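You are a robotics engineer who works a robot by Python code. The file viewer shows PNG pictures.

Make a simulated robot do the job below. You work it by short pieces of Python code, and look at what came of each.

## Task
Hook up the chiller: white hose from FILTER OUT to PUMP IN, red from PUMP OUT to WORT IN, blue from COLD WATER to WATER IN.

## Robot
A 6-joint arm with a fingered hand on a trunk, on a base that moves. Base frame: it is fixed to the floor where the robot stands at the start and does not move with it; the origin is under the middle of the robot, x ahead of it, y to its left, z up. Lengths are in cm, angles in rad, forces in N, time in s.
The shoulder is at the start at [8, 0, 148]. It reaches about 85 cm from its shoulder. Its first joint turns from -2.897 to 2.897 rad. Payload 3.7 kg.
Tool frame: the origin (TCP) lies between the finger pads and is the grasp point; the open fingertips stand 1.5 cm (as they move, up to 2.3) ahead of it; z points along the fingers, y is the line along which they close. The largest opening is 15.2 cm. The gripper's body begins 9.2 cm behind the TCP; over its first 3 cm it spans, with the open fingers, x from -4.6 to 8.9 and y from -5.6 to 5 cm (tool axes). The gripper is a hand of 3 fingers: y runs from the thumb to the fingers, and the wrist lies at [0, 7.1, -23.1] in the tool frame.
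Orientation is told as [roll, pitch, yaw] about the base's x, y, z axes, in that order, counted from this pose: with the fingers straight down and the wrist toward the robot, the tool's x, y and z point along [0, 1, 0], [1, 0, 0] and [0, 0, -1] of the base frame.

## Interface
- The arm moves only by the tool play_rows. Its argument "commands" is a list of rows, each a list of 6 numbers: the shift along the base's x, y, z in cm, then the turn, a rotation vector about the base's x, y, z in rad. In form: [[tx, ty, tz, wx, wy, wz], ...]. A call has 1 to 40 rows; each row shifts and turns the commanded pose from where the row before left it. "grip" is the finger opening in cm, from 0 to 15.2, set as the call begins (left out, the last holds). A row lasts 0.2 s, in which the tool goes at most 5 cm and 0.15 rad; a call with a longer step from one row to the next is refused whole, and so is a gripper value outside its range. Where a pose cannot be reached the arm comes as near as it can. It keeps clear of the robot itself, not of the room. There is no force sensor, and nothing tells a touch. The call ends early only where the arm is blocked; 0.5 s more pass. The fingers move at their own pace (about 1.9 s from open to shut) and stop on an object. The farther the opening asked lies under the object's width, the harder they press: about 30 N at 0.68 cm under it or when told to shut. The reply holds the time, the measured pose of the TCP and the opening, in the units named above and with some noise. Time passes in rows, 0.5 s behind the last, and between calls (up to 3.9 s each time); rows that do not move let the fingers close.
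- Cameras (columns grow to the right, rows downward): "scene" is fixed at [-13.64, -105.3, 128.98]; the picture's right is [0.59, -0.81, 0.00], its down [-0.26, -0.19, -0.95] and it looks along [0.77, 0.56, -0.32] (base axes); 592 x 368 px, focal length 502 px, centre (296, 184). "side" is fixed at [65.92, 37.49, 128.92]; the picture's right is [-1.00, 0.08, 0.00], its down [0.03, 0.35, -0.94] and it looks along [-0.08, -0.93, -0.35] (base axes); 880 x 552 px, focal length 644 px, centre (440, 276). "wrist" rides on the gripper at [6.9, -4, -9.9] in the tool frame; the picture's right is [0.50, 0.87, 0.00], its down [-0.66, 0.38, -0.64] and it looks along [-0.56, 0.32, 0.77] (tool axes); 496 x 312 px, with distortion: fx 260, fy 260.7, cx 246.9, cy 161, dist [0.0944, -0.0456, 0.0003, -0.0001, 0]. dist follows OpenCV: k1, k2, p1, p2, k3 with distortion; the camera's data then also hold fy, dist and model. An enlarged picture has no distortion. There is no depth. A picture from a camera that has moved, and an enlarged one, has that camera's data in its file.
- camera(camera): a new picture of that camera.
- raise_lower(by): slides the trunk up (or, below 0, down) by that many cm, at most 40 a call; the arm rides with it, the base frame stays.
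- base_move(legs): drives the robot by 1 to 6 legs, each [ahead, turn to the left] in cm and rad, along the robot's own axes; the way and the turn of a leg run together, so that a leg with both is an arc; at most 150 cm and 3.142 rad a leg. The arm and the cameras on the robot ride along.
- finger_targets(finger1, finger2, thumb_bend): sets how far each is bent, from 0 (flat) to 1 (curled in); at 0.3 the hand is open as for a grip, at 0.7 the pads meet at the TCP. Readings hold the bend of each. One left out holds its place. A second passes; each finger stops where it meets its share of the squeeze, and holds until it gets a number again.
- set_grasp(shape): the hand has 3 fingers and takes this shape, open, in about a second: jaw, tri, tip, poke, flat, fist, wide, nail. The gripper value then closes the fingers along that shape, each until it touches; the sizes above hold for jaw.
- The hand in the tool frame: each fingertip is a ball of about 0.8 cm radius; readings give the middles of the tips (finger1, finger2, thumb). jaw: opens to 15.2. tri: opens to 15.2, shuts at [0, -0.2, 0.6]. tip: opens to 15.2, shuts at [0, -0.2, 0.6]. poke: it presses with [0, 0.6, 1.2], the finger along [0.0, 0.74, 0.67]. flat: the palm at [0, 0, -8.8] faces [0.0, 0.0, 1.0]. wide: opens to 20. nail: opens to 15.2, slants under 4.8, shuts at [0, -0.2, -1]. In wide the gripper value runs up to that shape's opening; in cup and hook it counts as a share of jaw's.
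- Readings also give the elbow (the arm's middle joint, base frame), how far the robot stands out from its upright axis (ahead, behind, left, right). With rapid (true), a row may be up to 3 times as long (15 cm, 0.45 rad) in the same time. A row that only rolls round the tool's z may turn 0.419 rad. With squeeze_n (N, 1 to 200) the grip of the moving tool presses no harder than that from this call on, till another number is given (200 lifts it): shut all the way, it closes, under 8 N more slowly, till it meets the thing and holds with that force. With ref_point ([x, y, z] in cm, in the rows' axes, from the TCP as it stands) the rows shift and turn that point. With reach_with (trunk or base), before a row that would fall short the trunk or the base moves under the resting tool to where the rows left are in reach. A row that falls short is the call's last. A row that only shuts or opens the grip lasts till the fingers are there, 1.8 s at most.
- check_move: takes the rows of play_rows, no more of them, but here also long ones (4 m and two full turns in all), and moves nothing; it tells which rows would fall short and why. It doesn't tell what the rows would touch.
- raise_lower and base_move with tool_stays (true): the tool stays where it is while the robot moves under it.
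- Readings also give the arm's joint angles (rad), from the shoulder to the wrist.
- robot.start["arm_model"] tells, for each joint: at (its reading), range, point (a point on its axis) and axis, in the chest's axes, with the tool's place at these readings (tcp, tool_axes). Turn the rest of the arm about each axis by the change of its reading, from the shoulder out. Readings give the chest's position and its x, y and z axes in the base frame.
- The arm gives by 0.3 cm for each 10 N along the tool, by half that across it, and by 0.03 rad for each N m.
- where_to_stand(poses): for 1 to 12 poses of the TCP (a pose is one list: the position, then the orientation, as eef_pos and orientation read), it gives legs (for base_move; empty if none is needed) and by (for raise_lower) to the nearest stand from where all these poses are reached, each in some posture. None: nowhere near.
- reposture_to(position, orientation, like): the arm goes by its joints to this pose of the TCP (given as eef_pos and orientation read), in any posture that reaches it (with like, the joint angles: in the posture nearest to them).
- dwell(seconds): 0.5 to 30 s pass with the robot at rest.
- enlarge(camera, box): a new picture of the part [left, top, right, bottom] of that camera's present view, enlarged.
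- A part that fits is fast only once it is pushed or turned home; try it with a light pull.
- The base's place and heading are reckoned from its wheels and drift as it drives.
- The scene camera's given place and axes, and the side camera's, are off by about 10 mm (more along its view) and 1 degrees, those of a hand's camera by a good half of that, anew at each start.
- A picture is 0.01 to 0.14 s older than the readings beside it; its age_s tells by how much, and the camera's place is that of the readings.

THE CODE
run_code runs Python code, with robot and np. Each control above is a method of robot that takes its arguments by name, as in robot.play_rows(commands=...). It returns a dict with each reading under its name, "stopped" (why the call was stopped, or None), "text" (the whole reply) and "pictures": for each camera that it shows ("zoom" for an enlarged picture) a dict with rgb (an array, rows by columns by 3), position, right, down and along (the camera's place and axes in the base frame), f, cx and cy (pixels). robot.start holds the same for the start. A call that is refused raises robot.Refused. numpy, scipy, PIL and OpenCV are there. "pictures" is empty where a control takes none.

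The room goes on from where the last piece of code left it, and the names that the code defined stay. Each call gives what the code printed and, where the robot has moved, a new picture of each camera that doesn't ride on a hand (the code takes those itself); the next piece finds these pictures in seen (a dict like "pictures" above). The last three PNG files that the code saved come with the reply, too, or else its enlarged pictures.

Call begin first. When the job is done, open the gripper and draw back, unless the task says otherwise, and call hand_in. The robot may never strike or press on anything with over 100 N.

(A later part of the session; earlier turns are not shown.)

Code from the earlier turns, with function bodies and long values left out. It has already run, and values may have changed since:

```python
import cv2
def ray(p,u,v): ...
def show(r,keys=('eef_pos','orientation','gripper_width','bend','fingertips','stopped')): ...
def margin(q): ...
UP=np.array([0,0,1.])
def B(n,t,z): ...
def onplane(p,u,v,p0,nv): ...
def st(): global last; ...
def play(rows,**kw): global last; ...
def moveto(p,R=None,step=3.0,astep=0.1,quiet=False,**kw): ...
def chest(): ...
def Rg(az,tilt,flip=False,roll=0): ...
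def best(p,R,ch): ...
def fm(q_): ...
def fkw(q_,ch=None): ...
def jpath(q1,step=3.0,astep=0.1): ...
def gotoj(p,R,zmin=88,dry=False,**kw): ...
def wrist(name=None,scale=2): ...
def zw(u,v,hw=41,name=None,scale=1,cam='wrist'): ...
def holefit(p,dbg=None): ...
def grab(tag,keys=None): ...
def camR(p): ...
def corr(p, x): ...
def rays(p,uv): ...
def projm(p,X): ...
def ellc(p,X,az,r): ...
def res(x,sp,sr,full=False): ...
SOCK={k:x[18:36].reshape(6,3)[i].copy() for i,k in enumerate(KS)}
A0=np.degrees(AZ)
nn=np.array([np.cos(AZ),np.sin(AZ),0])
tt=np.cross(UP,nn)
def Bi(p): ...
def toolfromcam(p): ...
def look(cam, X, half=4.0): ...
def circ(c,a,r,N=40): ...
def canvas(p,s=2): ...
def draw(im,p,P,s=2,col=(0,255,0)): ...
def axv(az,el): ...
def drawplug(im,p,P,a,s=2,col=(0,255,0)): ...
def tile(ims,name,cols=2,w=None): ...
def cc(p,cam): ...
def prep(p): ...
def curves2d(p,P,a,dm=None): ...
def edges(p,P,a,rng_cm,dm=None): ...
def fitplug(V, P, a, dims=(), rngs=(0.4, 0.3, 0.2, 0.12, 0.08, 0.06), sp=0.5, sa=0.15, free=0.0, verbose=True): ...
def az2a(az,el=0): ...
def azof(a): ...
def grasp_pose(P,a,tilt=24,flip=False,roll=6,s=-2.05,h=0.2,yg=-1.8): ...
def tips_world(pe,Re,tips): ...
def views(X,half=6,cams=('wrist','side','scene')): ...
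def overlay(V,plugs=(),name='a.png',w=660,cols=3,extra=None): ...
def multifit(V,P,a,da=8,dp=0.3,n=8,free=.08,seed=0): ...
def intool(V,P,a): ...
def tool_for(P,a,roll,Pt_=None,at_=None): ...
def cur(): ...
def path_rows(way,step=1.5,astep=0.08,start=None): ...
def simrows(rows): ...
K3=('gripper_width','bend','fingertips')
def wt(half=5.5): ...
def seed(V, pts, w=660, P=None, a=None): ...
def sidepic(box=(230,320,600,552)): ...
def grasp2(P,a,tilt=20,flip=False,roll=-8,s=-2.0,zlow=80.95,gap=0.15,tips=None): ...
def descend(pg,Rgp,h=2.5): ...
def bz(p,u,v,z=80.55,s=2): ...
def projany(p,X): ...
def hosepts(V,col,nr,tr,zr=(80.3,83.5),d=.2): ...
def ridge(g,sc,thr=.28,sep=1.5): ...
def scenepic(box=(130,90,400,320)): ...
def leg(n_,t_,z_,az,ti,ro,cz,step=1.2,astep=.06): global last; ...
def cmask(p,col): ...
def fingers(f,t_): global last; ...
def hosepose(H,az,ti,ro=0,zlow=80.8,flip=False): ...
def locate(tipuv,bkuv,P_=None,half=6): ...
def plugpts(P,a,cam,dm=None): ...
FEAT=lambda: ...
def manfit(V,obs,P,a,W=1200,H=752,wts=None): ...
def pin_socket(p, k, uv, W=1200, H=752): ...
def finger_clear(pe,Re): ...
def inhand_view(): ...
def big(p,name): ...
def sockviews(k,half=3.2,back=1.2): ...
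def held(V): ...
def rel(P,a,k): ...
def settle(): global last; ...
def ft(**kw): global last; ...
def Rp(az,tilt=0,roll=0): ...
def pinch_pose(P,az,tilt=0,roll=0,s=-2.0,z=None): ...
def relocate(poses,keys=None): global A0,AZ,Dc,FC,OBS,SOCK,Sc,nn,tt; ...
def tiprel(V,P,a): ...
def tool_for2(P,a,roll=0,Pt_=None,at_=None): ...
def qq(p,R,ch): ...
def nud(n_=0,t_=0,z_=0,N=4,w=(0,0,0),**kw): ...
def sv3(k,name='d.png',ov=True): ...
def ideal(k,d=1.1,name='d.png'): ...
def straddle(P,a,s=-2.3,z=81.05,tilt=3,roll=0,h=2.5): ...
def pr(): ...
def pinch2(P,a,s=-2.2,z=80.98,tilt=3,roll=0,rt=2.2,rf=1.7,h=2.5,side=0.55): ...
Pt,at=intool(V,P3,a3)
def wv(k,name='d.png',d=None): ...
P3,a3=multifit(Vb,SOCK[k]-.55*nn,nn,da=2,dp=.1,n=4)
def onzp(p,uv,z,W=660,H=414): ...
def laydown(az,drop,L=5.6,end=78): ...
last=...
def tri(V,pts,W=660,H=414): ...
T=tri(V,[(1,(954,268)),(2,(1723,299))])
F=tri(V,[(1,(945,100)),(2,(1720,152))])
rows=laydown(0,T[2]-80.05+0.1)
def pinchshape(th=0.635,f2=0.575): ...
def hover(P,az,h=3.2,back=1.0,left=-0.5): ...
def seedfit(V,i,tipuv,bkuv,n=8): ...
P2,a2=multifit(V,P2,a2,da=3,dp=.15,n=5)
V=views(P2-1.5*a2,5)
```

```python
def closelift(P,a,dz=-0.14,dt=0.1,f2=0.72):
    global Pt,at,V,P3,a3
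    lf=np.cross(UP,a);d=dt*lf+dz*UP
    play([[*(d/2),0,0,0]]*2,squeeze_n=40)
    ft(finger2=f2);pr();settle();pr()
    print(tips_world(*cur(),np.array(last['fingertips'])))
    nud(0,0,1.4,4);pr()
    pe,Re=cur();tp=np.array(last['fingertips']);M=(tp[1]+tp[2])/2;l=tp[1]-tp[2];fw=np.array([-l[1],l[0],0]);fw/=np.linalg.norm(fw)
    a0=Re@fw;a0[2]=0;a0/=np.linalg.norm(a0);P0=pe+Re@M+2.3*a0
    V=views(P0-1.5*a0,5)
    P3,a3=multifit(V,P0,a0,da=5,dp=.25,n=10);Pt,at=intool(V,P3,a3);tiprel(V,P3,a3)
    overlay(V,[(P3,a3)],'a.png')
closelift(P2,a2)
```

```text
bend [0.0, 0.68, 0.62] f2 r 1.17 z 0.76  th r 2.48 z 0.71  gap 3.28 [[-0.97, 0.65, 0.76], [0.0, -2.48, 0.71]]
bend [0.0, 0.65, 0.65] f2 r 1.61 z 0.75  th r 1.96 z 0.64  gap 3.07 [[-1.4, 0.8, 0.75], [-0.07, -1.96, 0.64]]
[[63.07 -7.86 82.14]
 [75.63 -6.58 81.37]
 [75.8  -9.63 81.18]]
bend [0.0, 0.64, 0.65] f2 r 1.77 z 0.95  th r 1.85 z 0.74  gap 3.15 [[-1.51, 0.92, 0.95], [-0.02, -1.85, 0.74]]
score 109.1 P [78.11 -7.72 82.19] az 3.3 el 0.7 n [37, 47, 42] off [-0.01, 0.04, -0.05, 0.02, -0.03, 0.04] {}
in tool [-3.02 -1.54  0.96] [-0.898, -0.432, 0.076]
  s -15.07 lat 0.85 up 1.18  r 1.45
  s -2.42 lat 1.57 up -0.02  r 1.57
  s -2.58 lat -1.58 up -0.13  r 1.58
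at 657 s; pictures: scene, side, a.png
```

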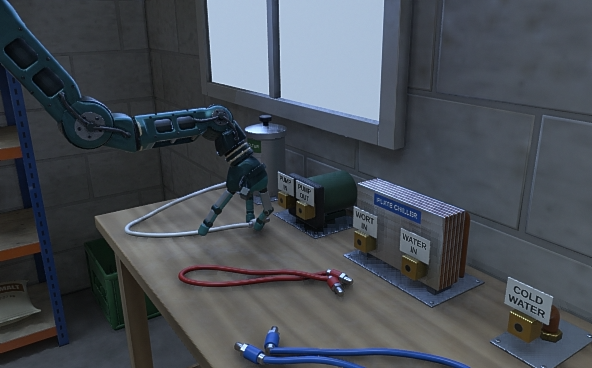

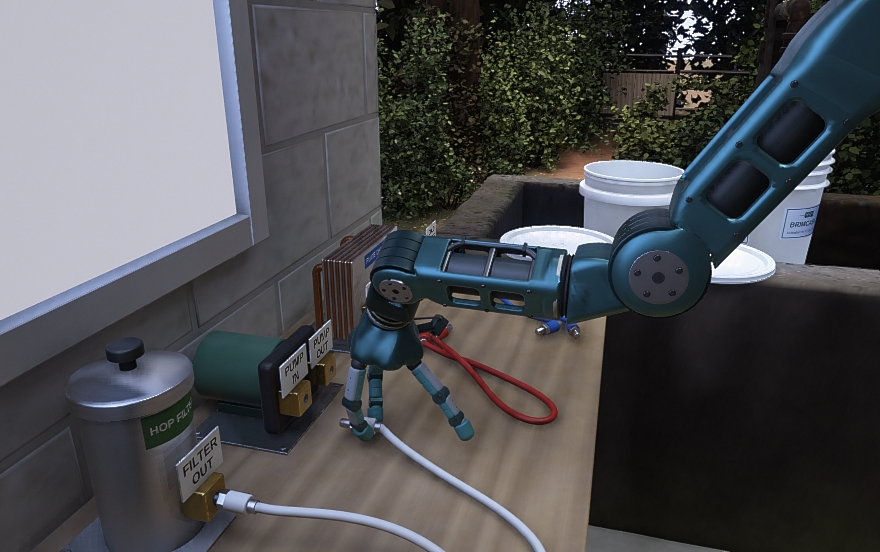

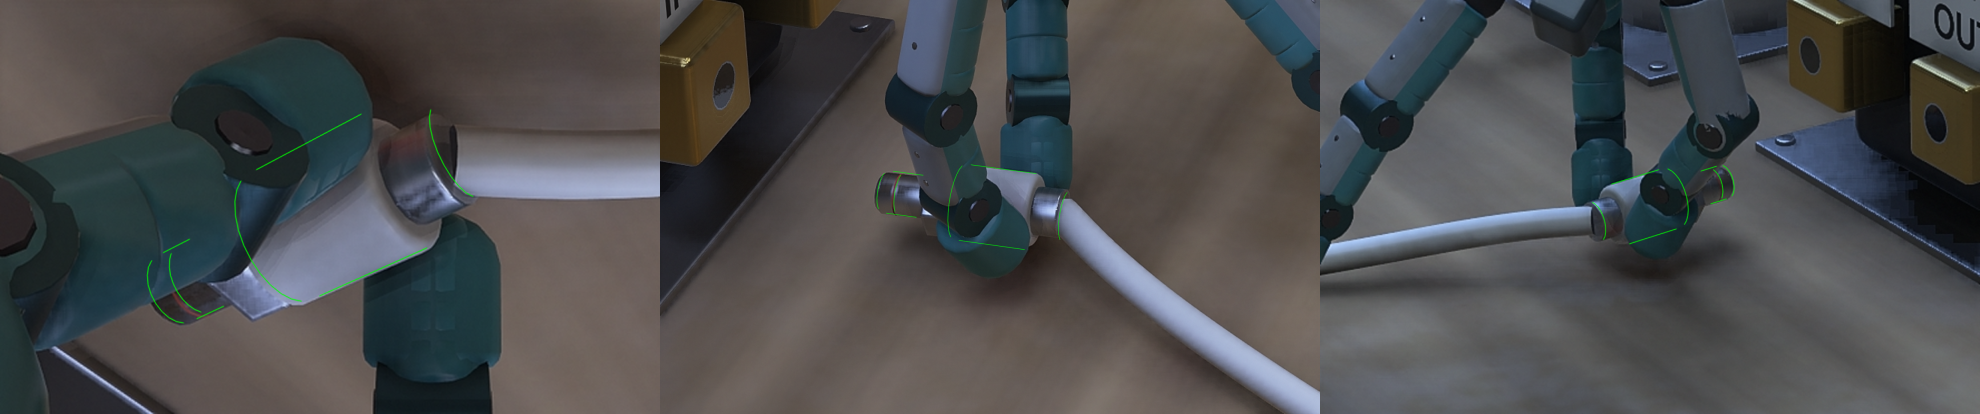

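```python
k='pin'
def approach(k,d,roll=6,step=.8,fit=True,name='d.png',chk=True):
    global V,P3,a3,Pt,at
    p,R=tool_for2(SOCK[k]-d*nn,nn,roll)
    rows=path_rows([(p,R)],step=step,astep=.04)
    if not simrows(rows+([[*(nn*.5),0,0,0]]*int(2*d+.5) if chk else [])):return
    play(rows);pr()
    pe,Re=cur();X=pe+Re@Pt
    V=[look('wrist',X-0.6*nn,4.6),look('side',X,3),look('scene',X,3)]
    if fit:
        P3,a3=held(V);P3,a3=multifit(V,P3,a3,da=4,dp=.15,n=8);rel(P3,a3,k);Pt,at=intool(V,P3,a3)
    overlay(V,[held(V)],name,extra=[circ(SOCK[k],nn,.73)],w=880,cols=2)
approach(k,4.5,name='c.png');approach(k,2.4,step=.6)
```

```text
sim ok: rows 15 min margin 0.70 elbow z 109.6 q [ 0.    0.69  0.82 -0.57 -1.17 -1.84]
bend [0.0, 0.64, 0.65] f2 r 1.77 z 0.95  th r 1.85 z 0.74  gap 3.15 [[-1.51, 0.92, 0.95], [-0.02, -1.85, 0.74]]
score 114.7 P [79.55 -6.48 85.66] az -0.3 el -0.1 n [40, 46, 43] off [-0.04, 0.02, 0.06, -0.03, -0.01, -0.0] {}
nut [-4.39  0.07 -0.03] tip [-2.79  0.06 -0.03] az -0.3 el -0.1
in tool [-3.11 -1.54  0.94] [-0.893, -0.442, 0.078]
sim ok: rows 9 min margin 0.71 elbow z 110.8 q [ 0.    0.69  0.83 -0.57 -1.17 -1.86]
bend [0.0, 0.64, 0.65] f2 r 1.77 z 0.95  th r 1.85 z 0.74  gap 3.15 [[-1.51, 0.92, 0.95], [-0.02, -1.85, 0.74]]
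score 102.2 P [81.56 -6.59 85.76] az -0.6 el -0.7 n [39, 49, 40] off [-0.04, 0.09, 0.07, 0.01, -0.06, -0.03] {}
nut [-2.38 -0.03  0.08] tip [-0.78 -0.05  0.06] az -0.6 el -0.7
in tool [-3.05 -1.6   0.99] [-0.89, -0.448, 0.088]
at 659 s; pictures: scene, side, c.png, d.png
```

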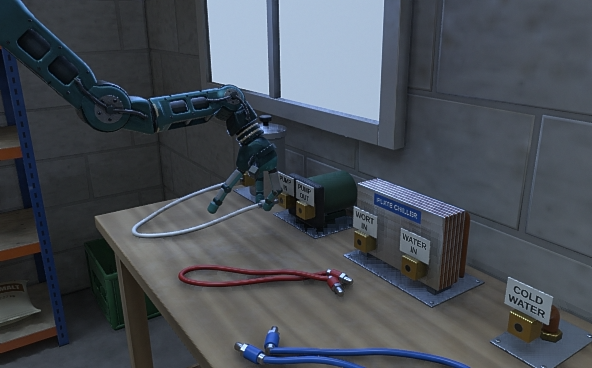

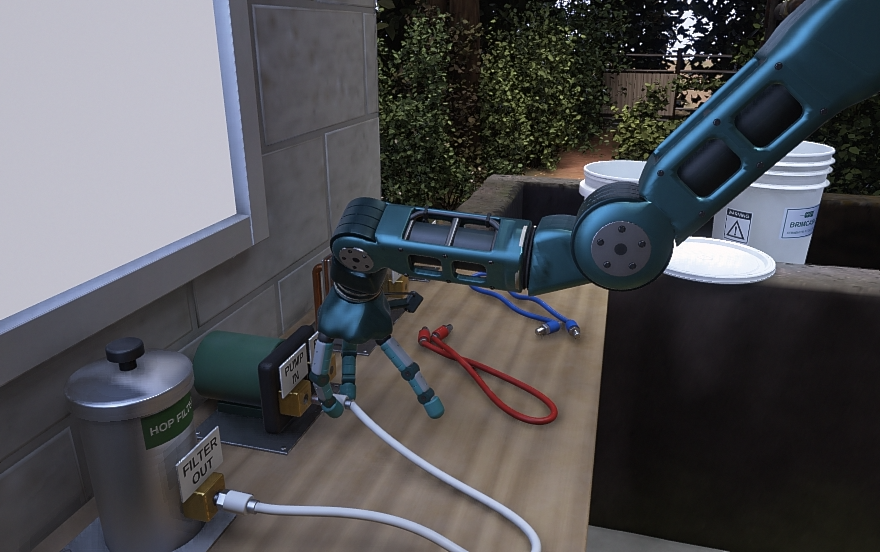

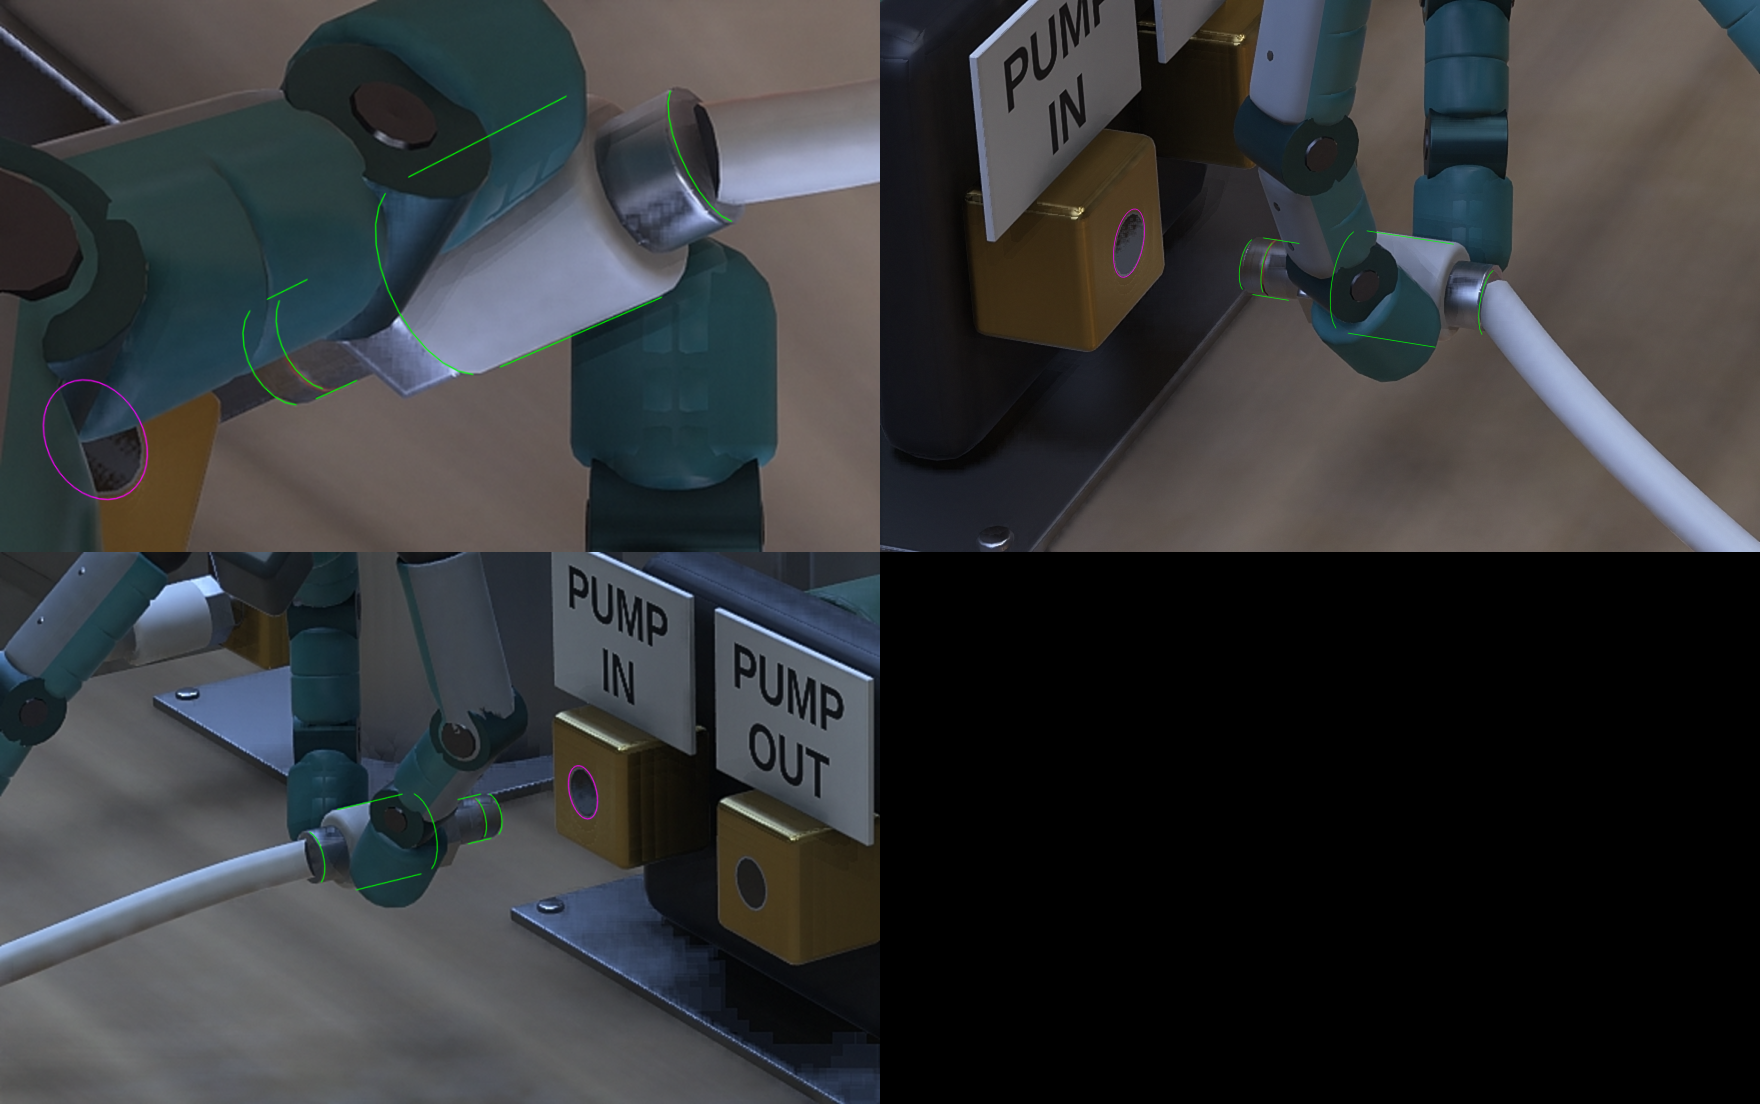

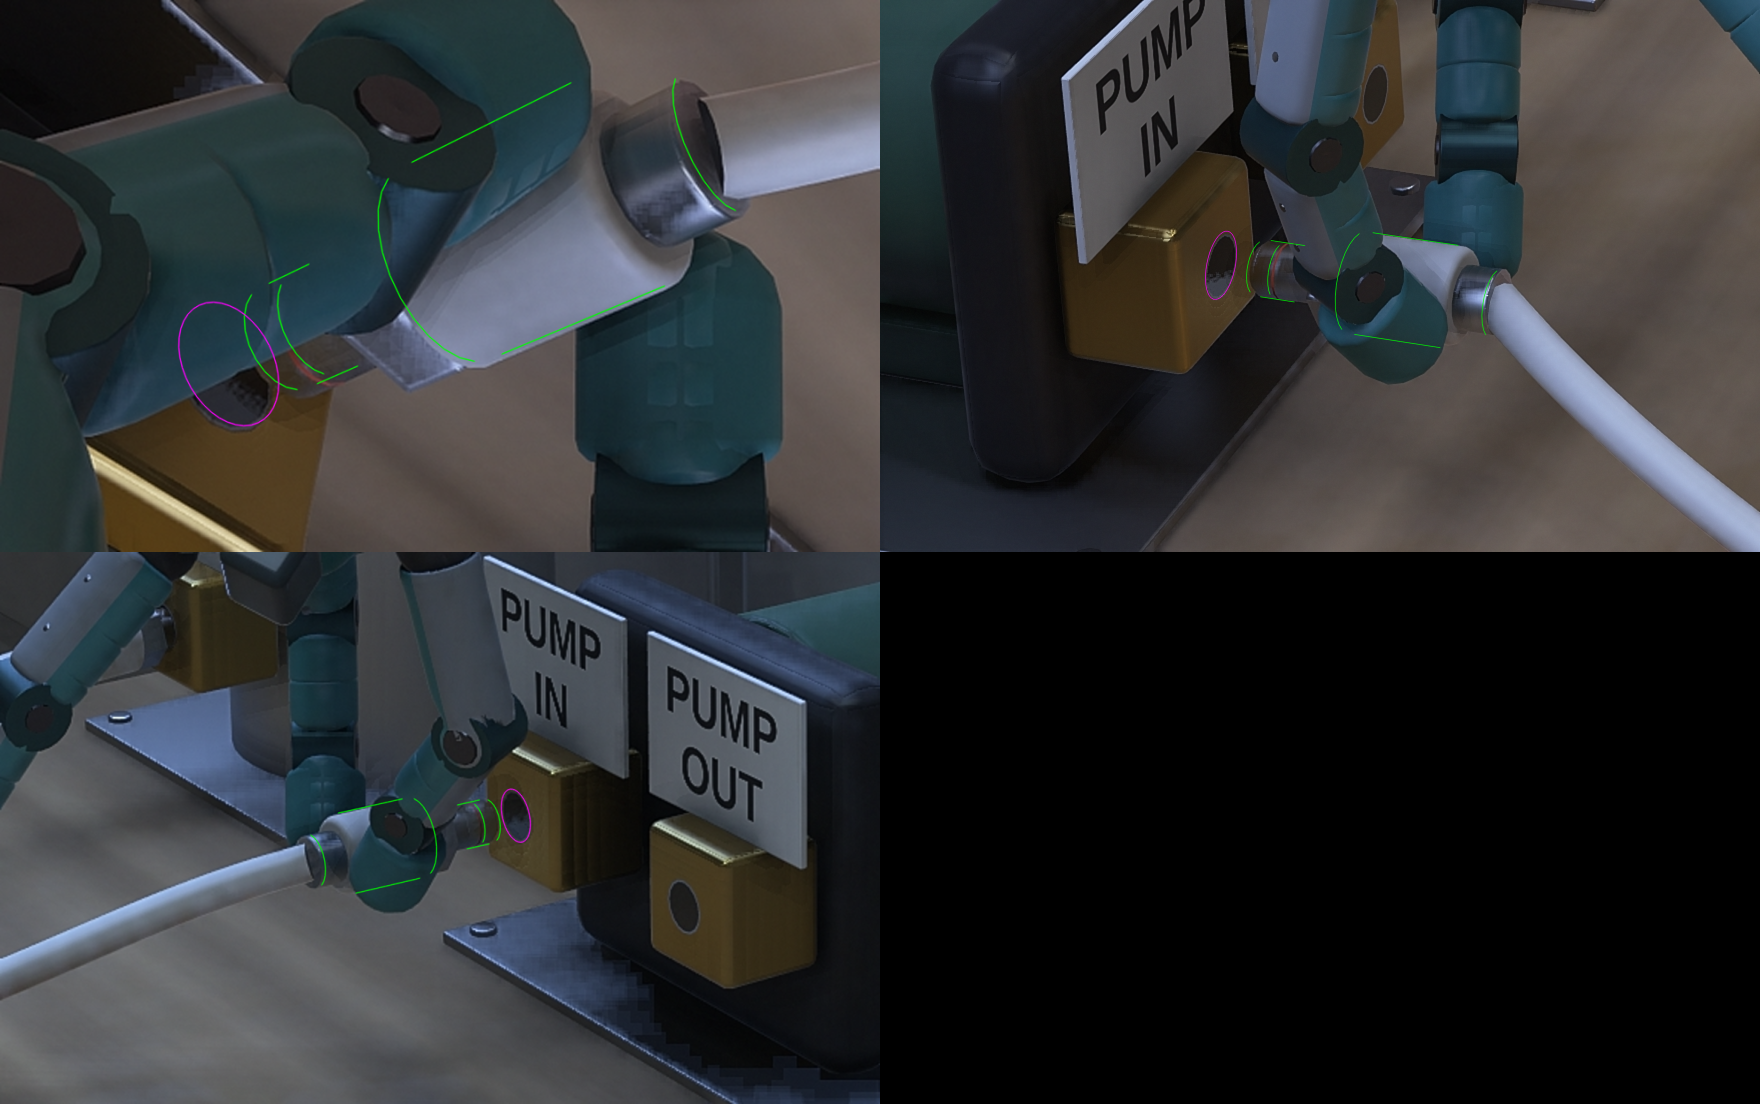

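```python
print('tcp',Bi(V[0]['tool'][0]),Bi(st()[0]))
nud(0.35,0.03,-0.05,2);nud(0.9,0,0,6)
Vb=wv(k,'d.png',1.13)
```

```text
tcp [78.06 -6.57 86.49] [78.08 -6.62 86.46]
bend [0.0, 0.64, 0.65] f2 r 1.77 z 0.95  th r 1.85 z 0.74  gap 3.15 [[-1.51, 0.92, 0.95], [-0.02, -1.85, 0.74]]
tcp [79.31 -6.54 86.33] [79.35 -6.55 86.24]
at 662 s; pictures: scene, side, d.png
```

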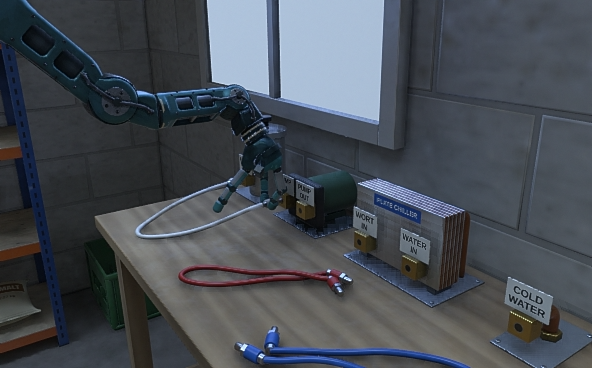

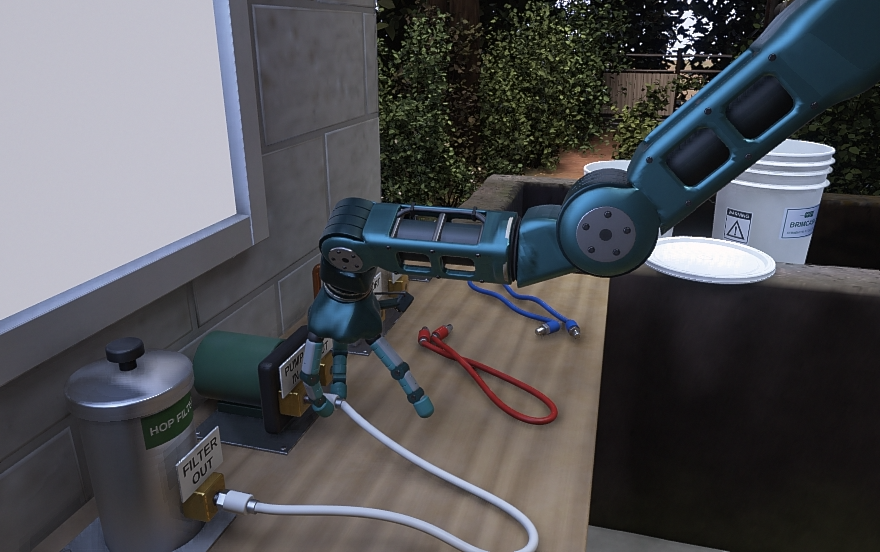

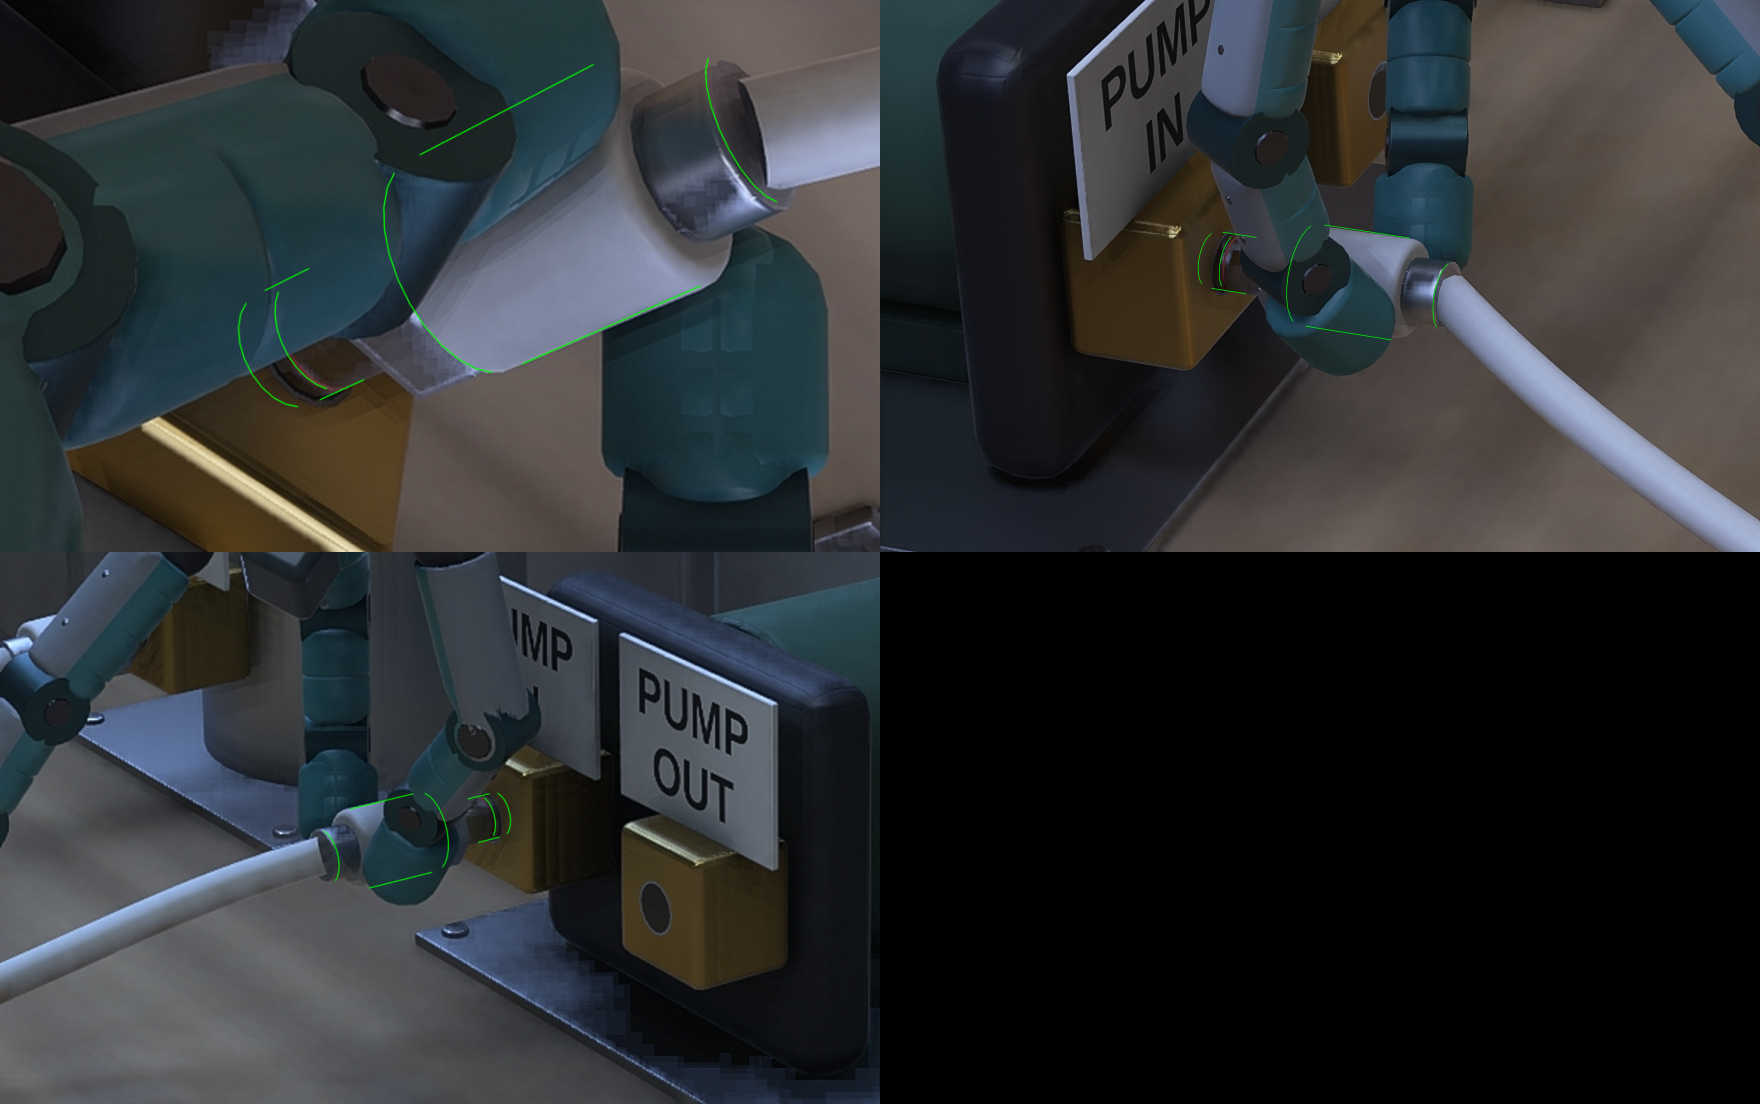

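```python
def ferr(k,cam='side'):
    return look(cam,SOCK[k]-3.5*nn,2.5)
def tracker(k,d0,cam='side'):
    p0=ferr(k,cam);X=SOCK[k]-(d0+3.5)*nn;uv=projm(p0,np.array([X,X+nn]));sc=p0['f']/np.linalg.norm(X-p0['position']);r=int(0.55*sc)
    u,v=np.round(uv[0]).astype(int);g0=np.asarray(p0['rgb']).astype(np.float32)[v-r:v+r,u-r:u+r];dn=uv[1]-uv[0]
    def f():
        p=ferr(k,cam);g=np.asarray(p['rgb']).astype(np.float32);m=int(1.6*sc)
        x0,y0=max(0,u-r-m),max(0,v-r-m);sub=g[y0:v+r+m,x0:u+r+m]
        c=cv2.matchTemplate(sub,g0,cv2.TM_CCOEFF_NORMED);_,mx,_,loc=cv2.minMaxLoc(c);sh=np.array([loc[0]+x0-(u-r),loc[1]+y0-(v-r)],float)
        return d0-sh@dn/(dn@dn),(sh[0]*dn[1]-sh[1]*dn[0])/np.linalg.norm(dn)/sc,mx
    return f
def tcpn():return np.mean([Bi(cur()[0])[0],Bi(st()[0])[0]])
def pushlog(steps,trk,n0,c0=0):
    c=c0
    for s_ in steps:
        nud(s_,0,0,max(2,int(abs(s_)/.1)));c+=s_;n1=tcpn();g,sd,mx=trk();t_=np.array(last['fingertips'])
        print('cmd %.2f hand %.2f lag %.2f | gap %.2f side %.2f (%.2f) | f2 %s th %s'%(c,n1-n0,c-(n1-n0),g,sd,mx,t_[1].tolist(),t_[2].tolist()))
        if abs(c-(n1-n0))>0.62:break
    return c
trk=tracker(k,1.13);n0=tcpn()
c=pushlog([.25]*6,trk,n0)
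Vb=wv(k,'d.png',0.55)
```

```text
cmd 0.25 hand 0.25 lag 0.00 | gap 1.02 side 0.04 (0.96) | f2 [-1.51, 0.92, 0.95] th [-0.02, -1.85, 0.74]
cmd 0.50 hand 0.30 lag 0.20 | gap 0.98 side 0.07 (0.98) | f2 [-1.51, 0.92, 0.95] th [-0.02, -1.85, 0.74]
cmd 0.75 hand 0.55 lag 0.20 | gap 0.64 side 0.07 (0.98) | f2 [-1.51, 0.92, 0.95] th [-0.02, -1.85, 0.74]
cmd 1.00 hand 0.69 lag 0.31 | gap 0.55 side 0.09 (0.94) | f2 [-1.51, 0.92, 0.95] th [-0.02, -1.85, 0.74]
cmd 1.25 hand 0.68 lag 0.57 | gap 0.50 side 0.12 (0.94) | f2 [-1.51, 0.92, 0.95] th [-0.02, -1.85, 0.74]
cmd 1.50 hand 0.81 lag 0.69 | gap 0.44 side 0.17 (0.92) | f2 [-1.51, 0.92, 0.95] th [-0.02, -1.85, 0.74]
bend [0.0, 0.64, 0.65] f2 r 1.77 z 0.95  th r 1.85 z 0.74  gap 3.15 [[-1.51, 0.92, 0.95], [-0.02, -1.85, 0.74]]
tcp [80.14 -6.43 86.32] [80.15 -6.51 86.44]
at 666 s; pictures: scene, side, d.png
```

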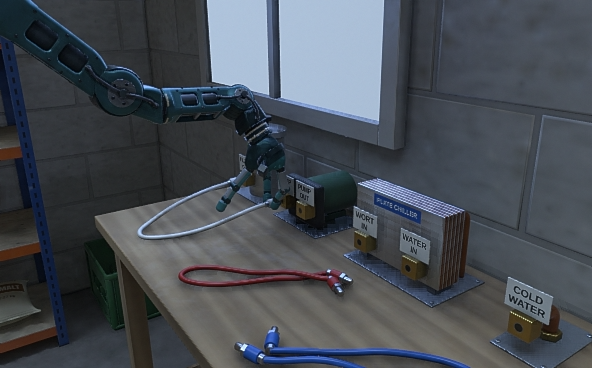

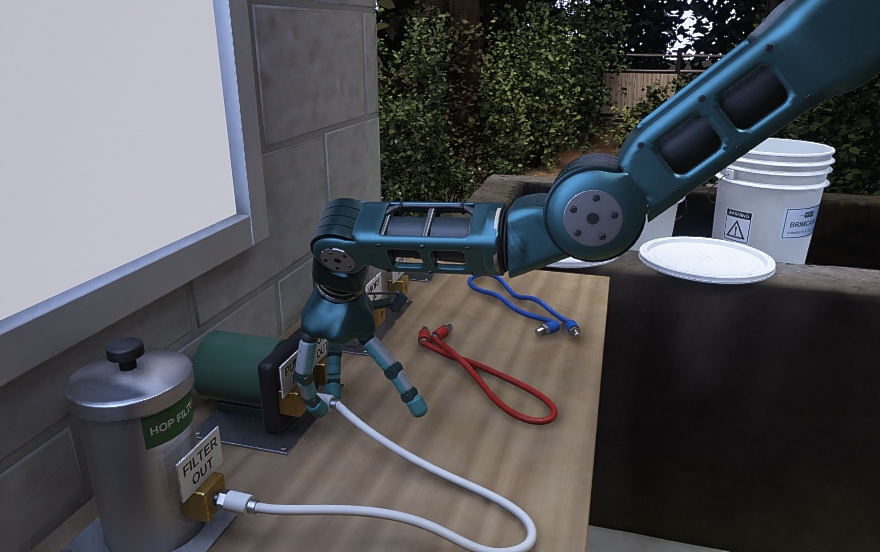

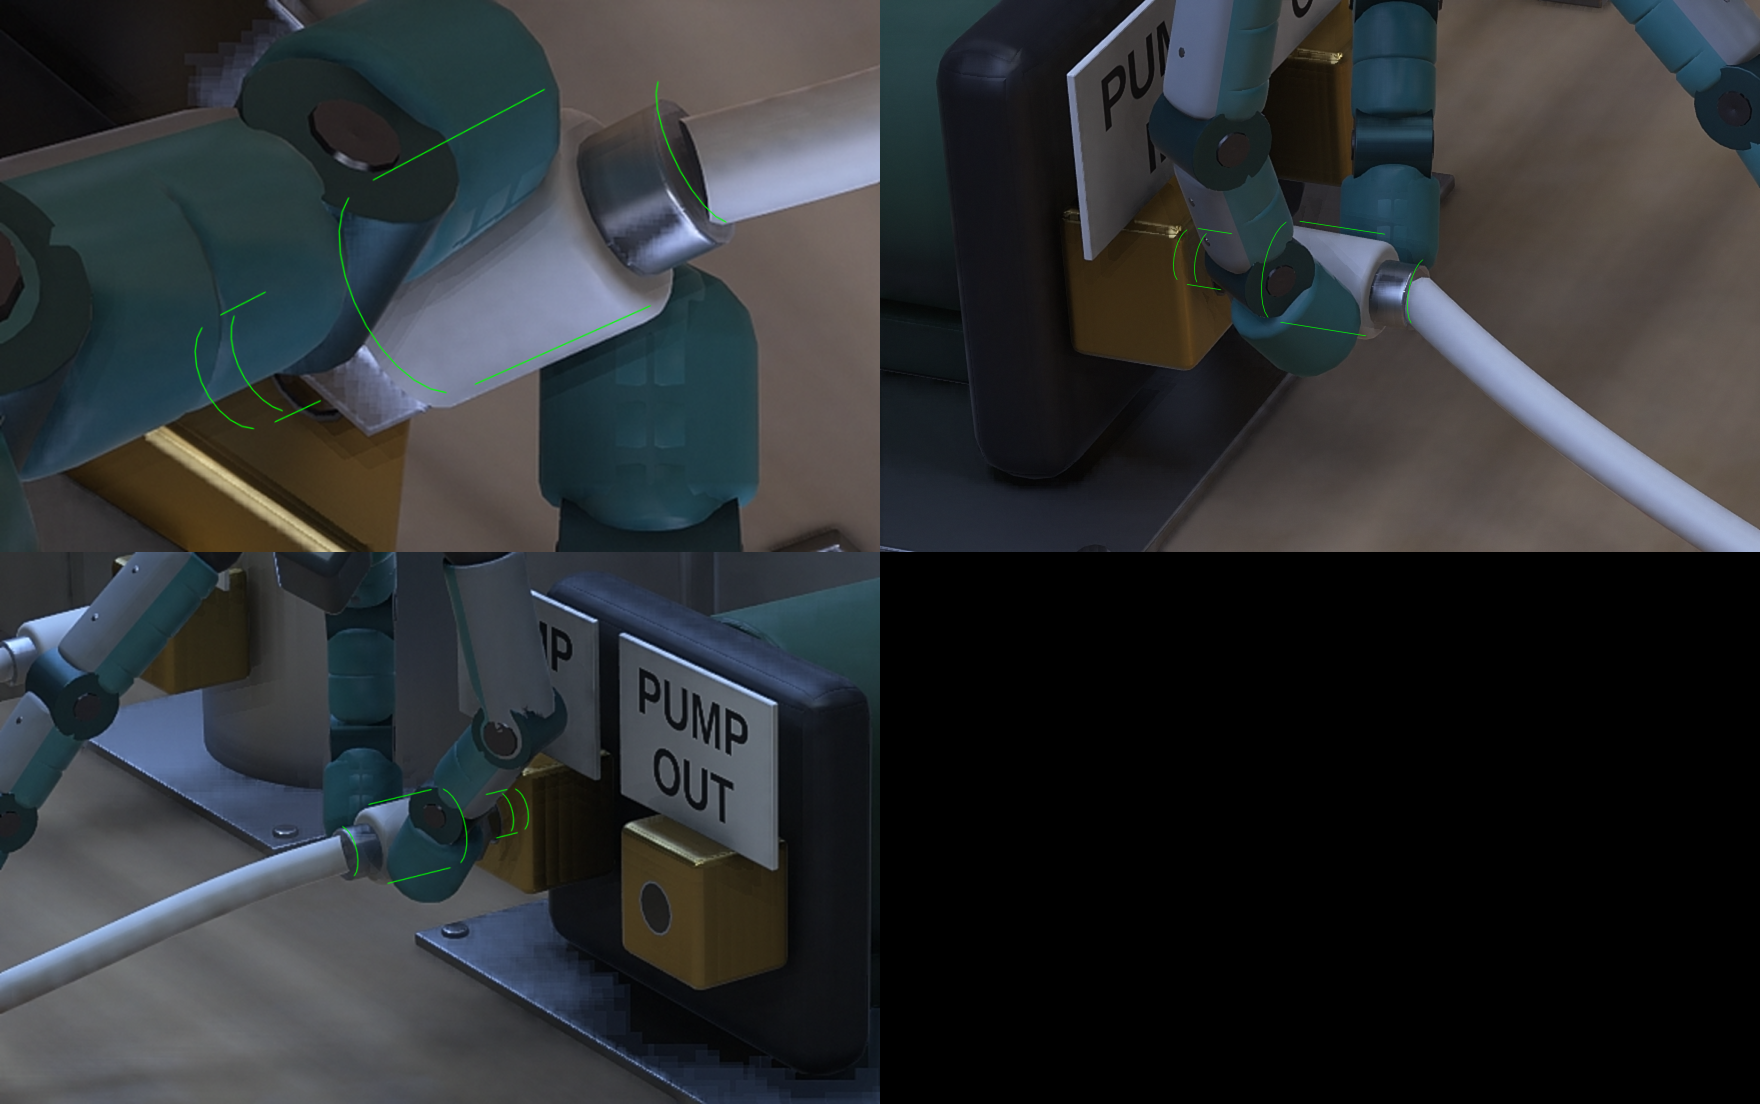

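```python
c=pushlog([-.35,-.35,-.2,-.15,-.1],trk,n0,c)
Vb=wv(k,'d.png',0.55)
```

```text
cmd 1.15 hand 0.79 lag 0.36 | gap 0.40 side 0.15 (0.95) | f2 [-1.51, 0.92, 0.95] th [-0.02, -1.85, 0.74]
cmd 0.80 hand 0.82 lag -0.02 | gap 0.39 side 0.11 (0.97) | f2 [-1.51, 0.92, 0.95] th [-0.02, -1.85, 0.74]
cmd 0.60 hand 0.64 lag -0.04 | gap 0.36 side 0.07 (0.96) | f2 [-1.51, 0.92, 0.95] th [-0.02, -1.85, 0.74]
cmd 0.45 hand 0.55 lag -0.10 | gap 0.41 side 0.11 (0.91) | f2 [-1.51, 0.92, 0.95] th [-0.02, -1.85, 0.74]
cmd 0.35 hand 0.40 lag -0.05 | gap 0.64 side 0.10 (0.95) | f2 [-1.51, 0.92, 0.95] th [-0.02, -1.85, 0.74]
bend [0.0, 0.64, 0.65] f2 r 1.77 z 0.95  th r 1.85 z 0.74  gap 3.15 [[-1.51, 0.92, 0.95], [-0.02, -1.85, 0.74]]
tcp [79.74 -6.59 86.39] [79.73 -6.45 86.38]
at 670 s; pictures: scene, side, d.png
```

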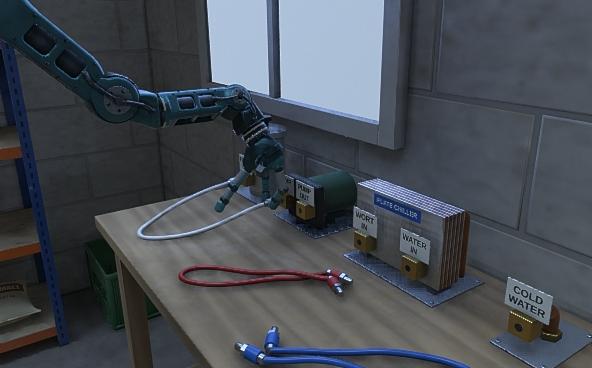

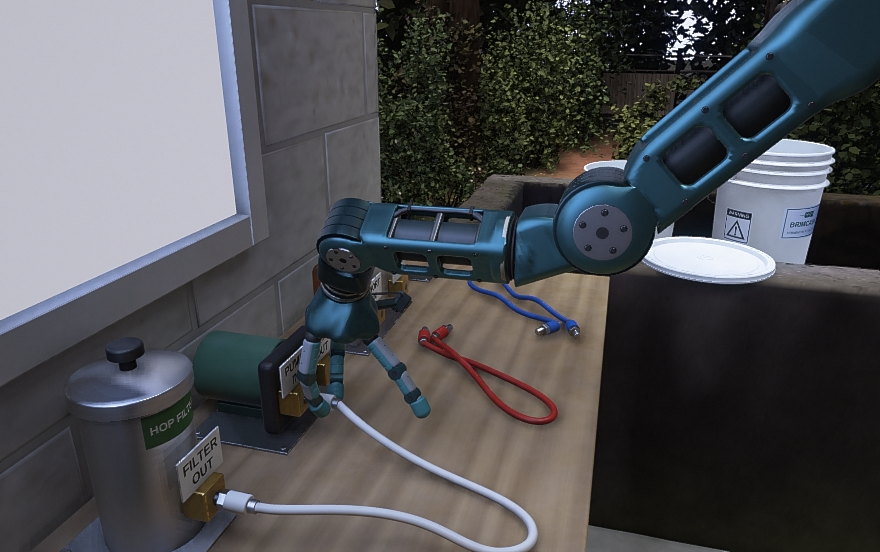

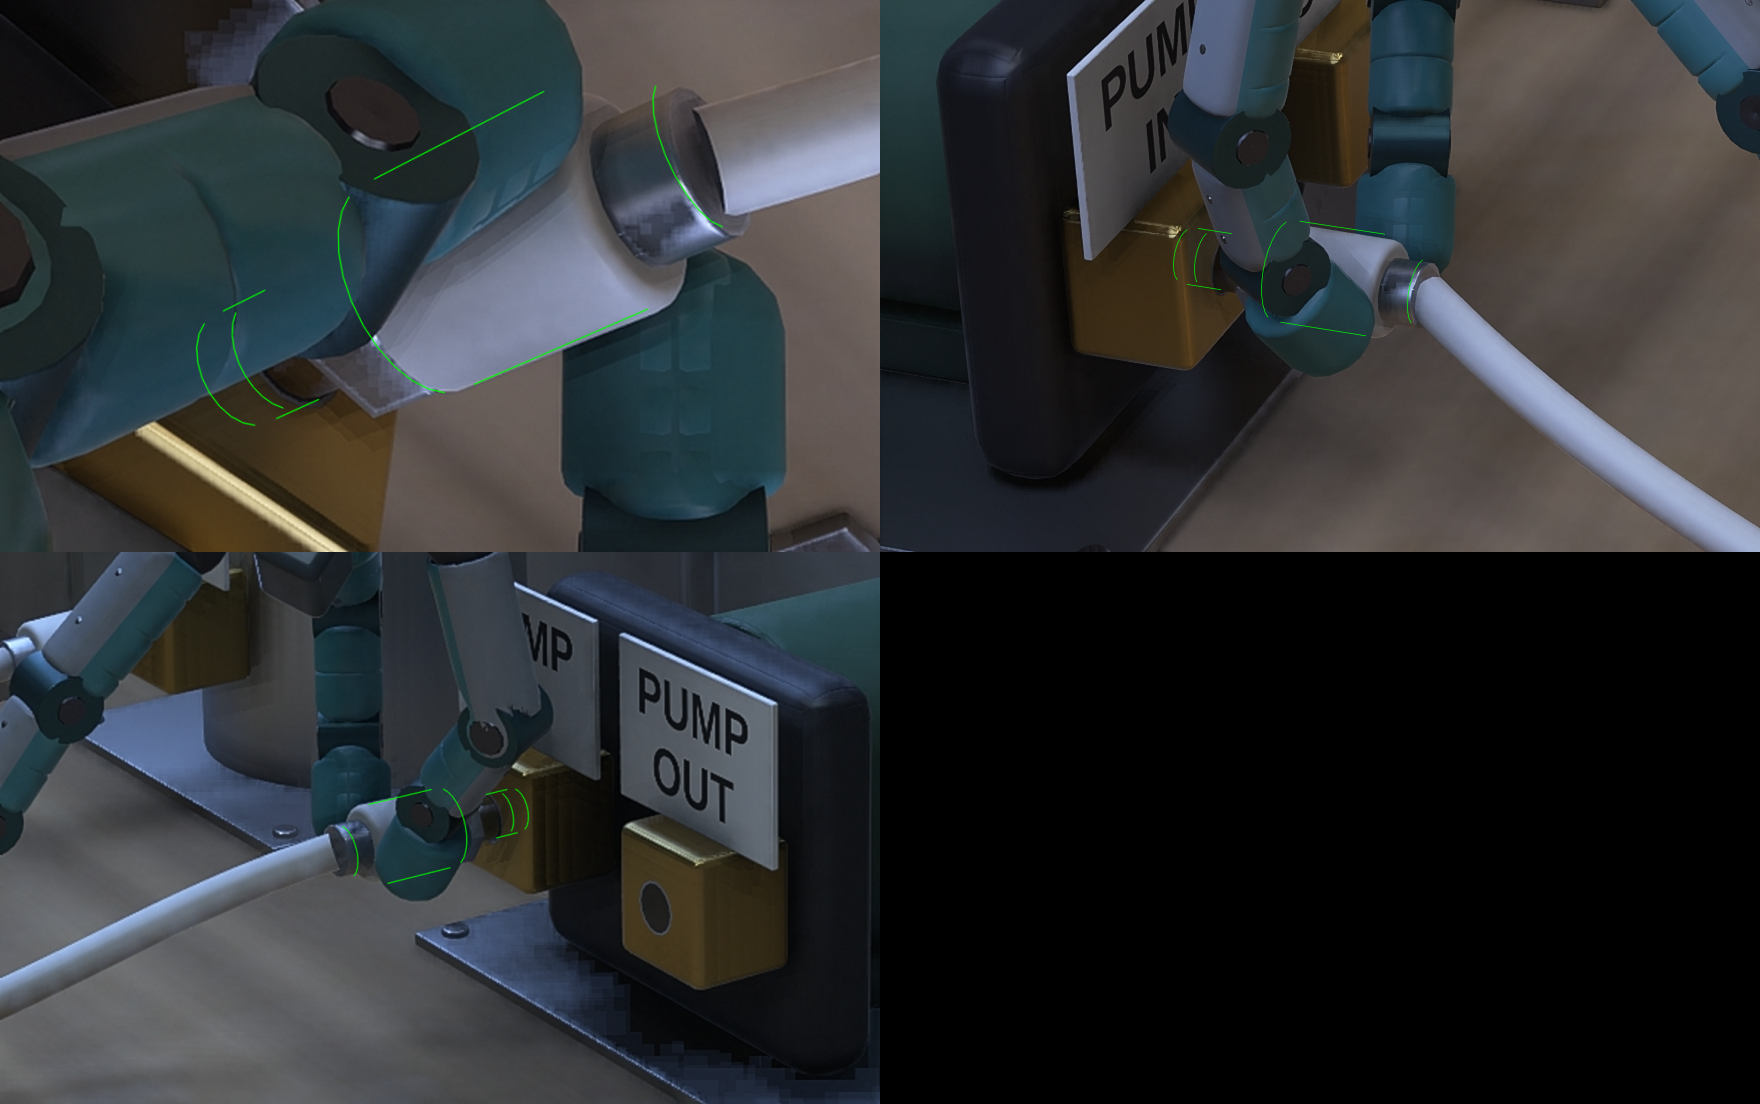

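```python
c=pushlog([.25,.2,.2,.2],trk,n0,c)
def wiggle(r=0.12,turns=1,N=8):
    X=[np.zeros(3)]+[r*(np.cos(a_)*tt+np.sin(a_)*UP) for a_ in np.linspace(0,2*np.pi*turns,N*turns+1)]+[np.zeros(3)]
    play([[*(X[i+1]-X[i]),0,0,0] for i in range(len(X)-1)])
wiggle(0.2);print('wiggled',trk(),tcpn()-n0)
c=pushlog([.2],trk,n0,c)
wiggle(0.2);print('wiggled',trk(),tcpn()-n0)
Vb=wv(k,'d.png',0.4)
```

```text
cmd 0.60 hand 0.43 lag 0.17 | gap 0.68 side 0.09 (0.96) | f2 [-1.51, 0.92, 0.95] th [-0.02, -1.85, 0.74]
cmd 0.80 hand 0.50 lag 0.30 | gap 0.66 side 0.09 (0.96) | f2 [-1.51, 0.92, 0.95] th [-0.08, -1.77, 0.79]
cmd 1.00 hand 0.65 lag 0.35 | gap 0.58 side 0.13 (0.96) | f2 [-1.51, 0.92, 0.95] th [-0.08, -1.77, 0.79]
cmd 1.20 hand 0.66 lag 0.54 | gap 0.54 side 0.20 (0.96) | f2 [-1.51, 0.92, 0.95] th [-0.08, -1.77, 0.79]
wiggled (np.float64(0.4215279517022803), np.float64(0.17283829673074066), 0.9517779350280762) 0.6643817515512609
cmd 1.40 hand 0.74 lag 0.66 | gap 0.43 side 0.22 (0.94) | f2 [-1.51, 0.92, 0.95] th [-0.08, -1.77, 0.79]
wiggled (np.float64(0.3351568366820198), np.float64(0.20797013225213562), 0.9478270411491394) 0.7874267239571253
bend [0.0, 0.64, 0.65] f2 r 1.77 z 0.95  th r 1.77 z 0.79  gap 3.05 [[-1.51, 0.92, 0.95], [-0.08, -1.77, 0.79]]
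tcp [80.13 -6.41 86.31] [80.1  -6.46 86.27]
at 678 s; pictures: scene, side, d.png
```

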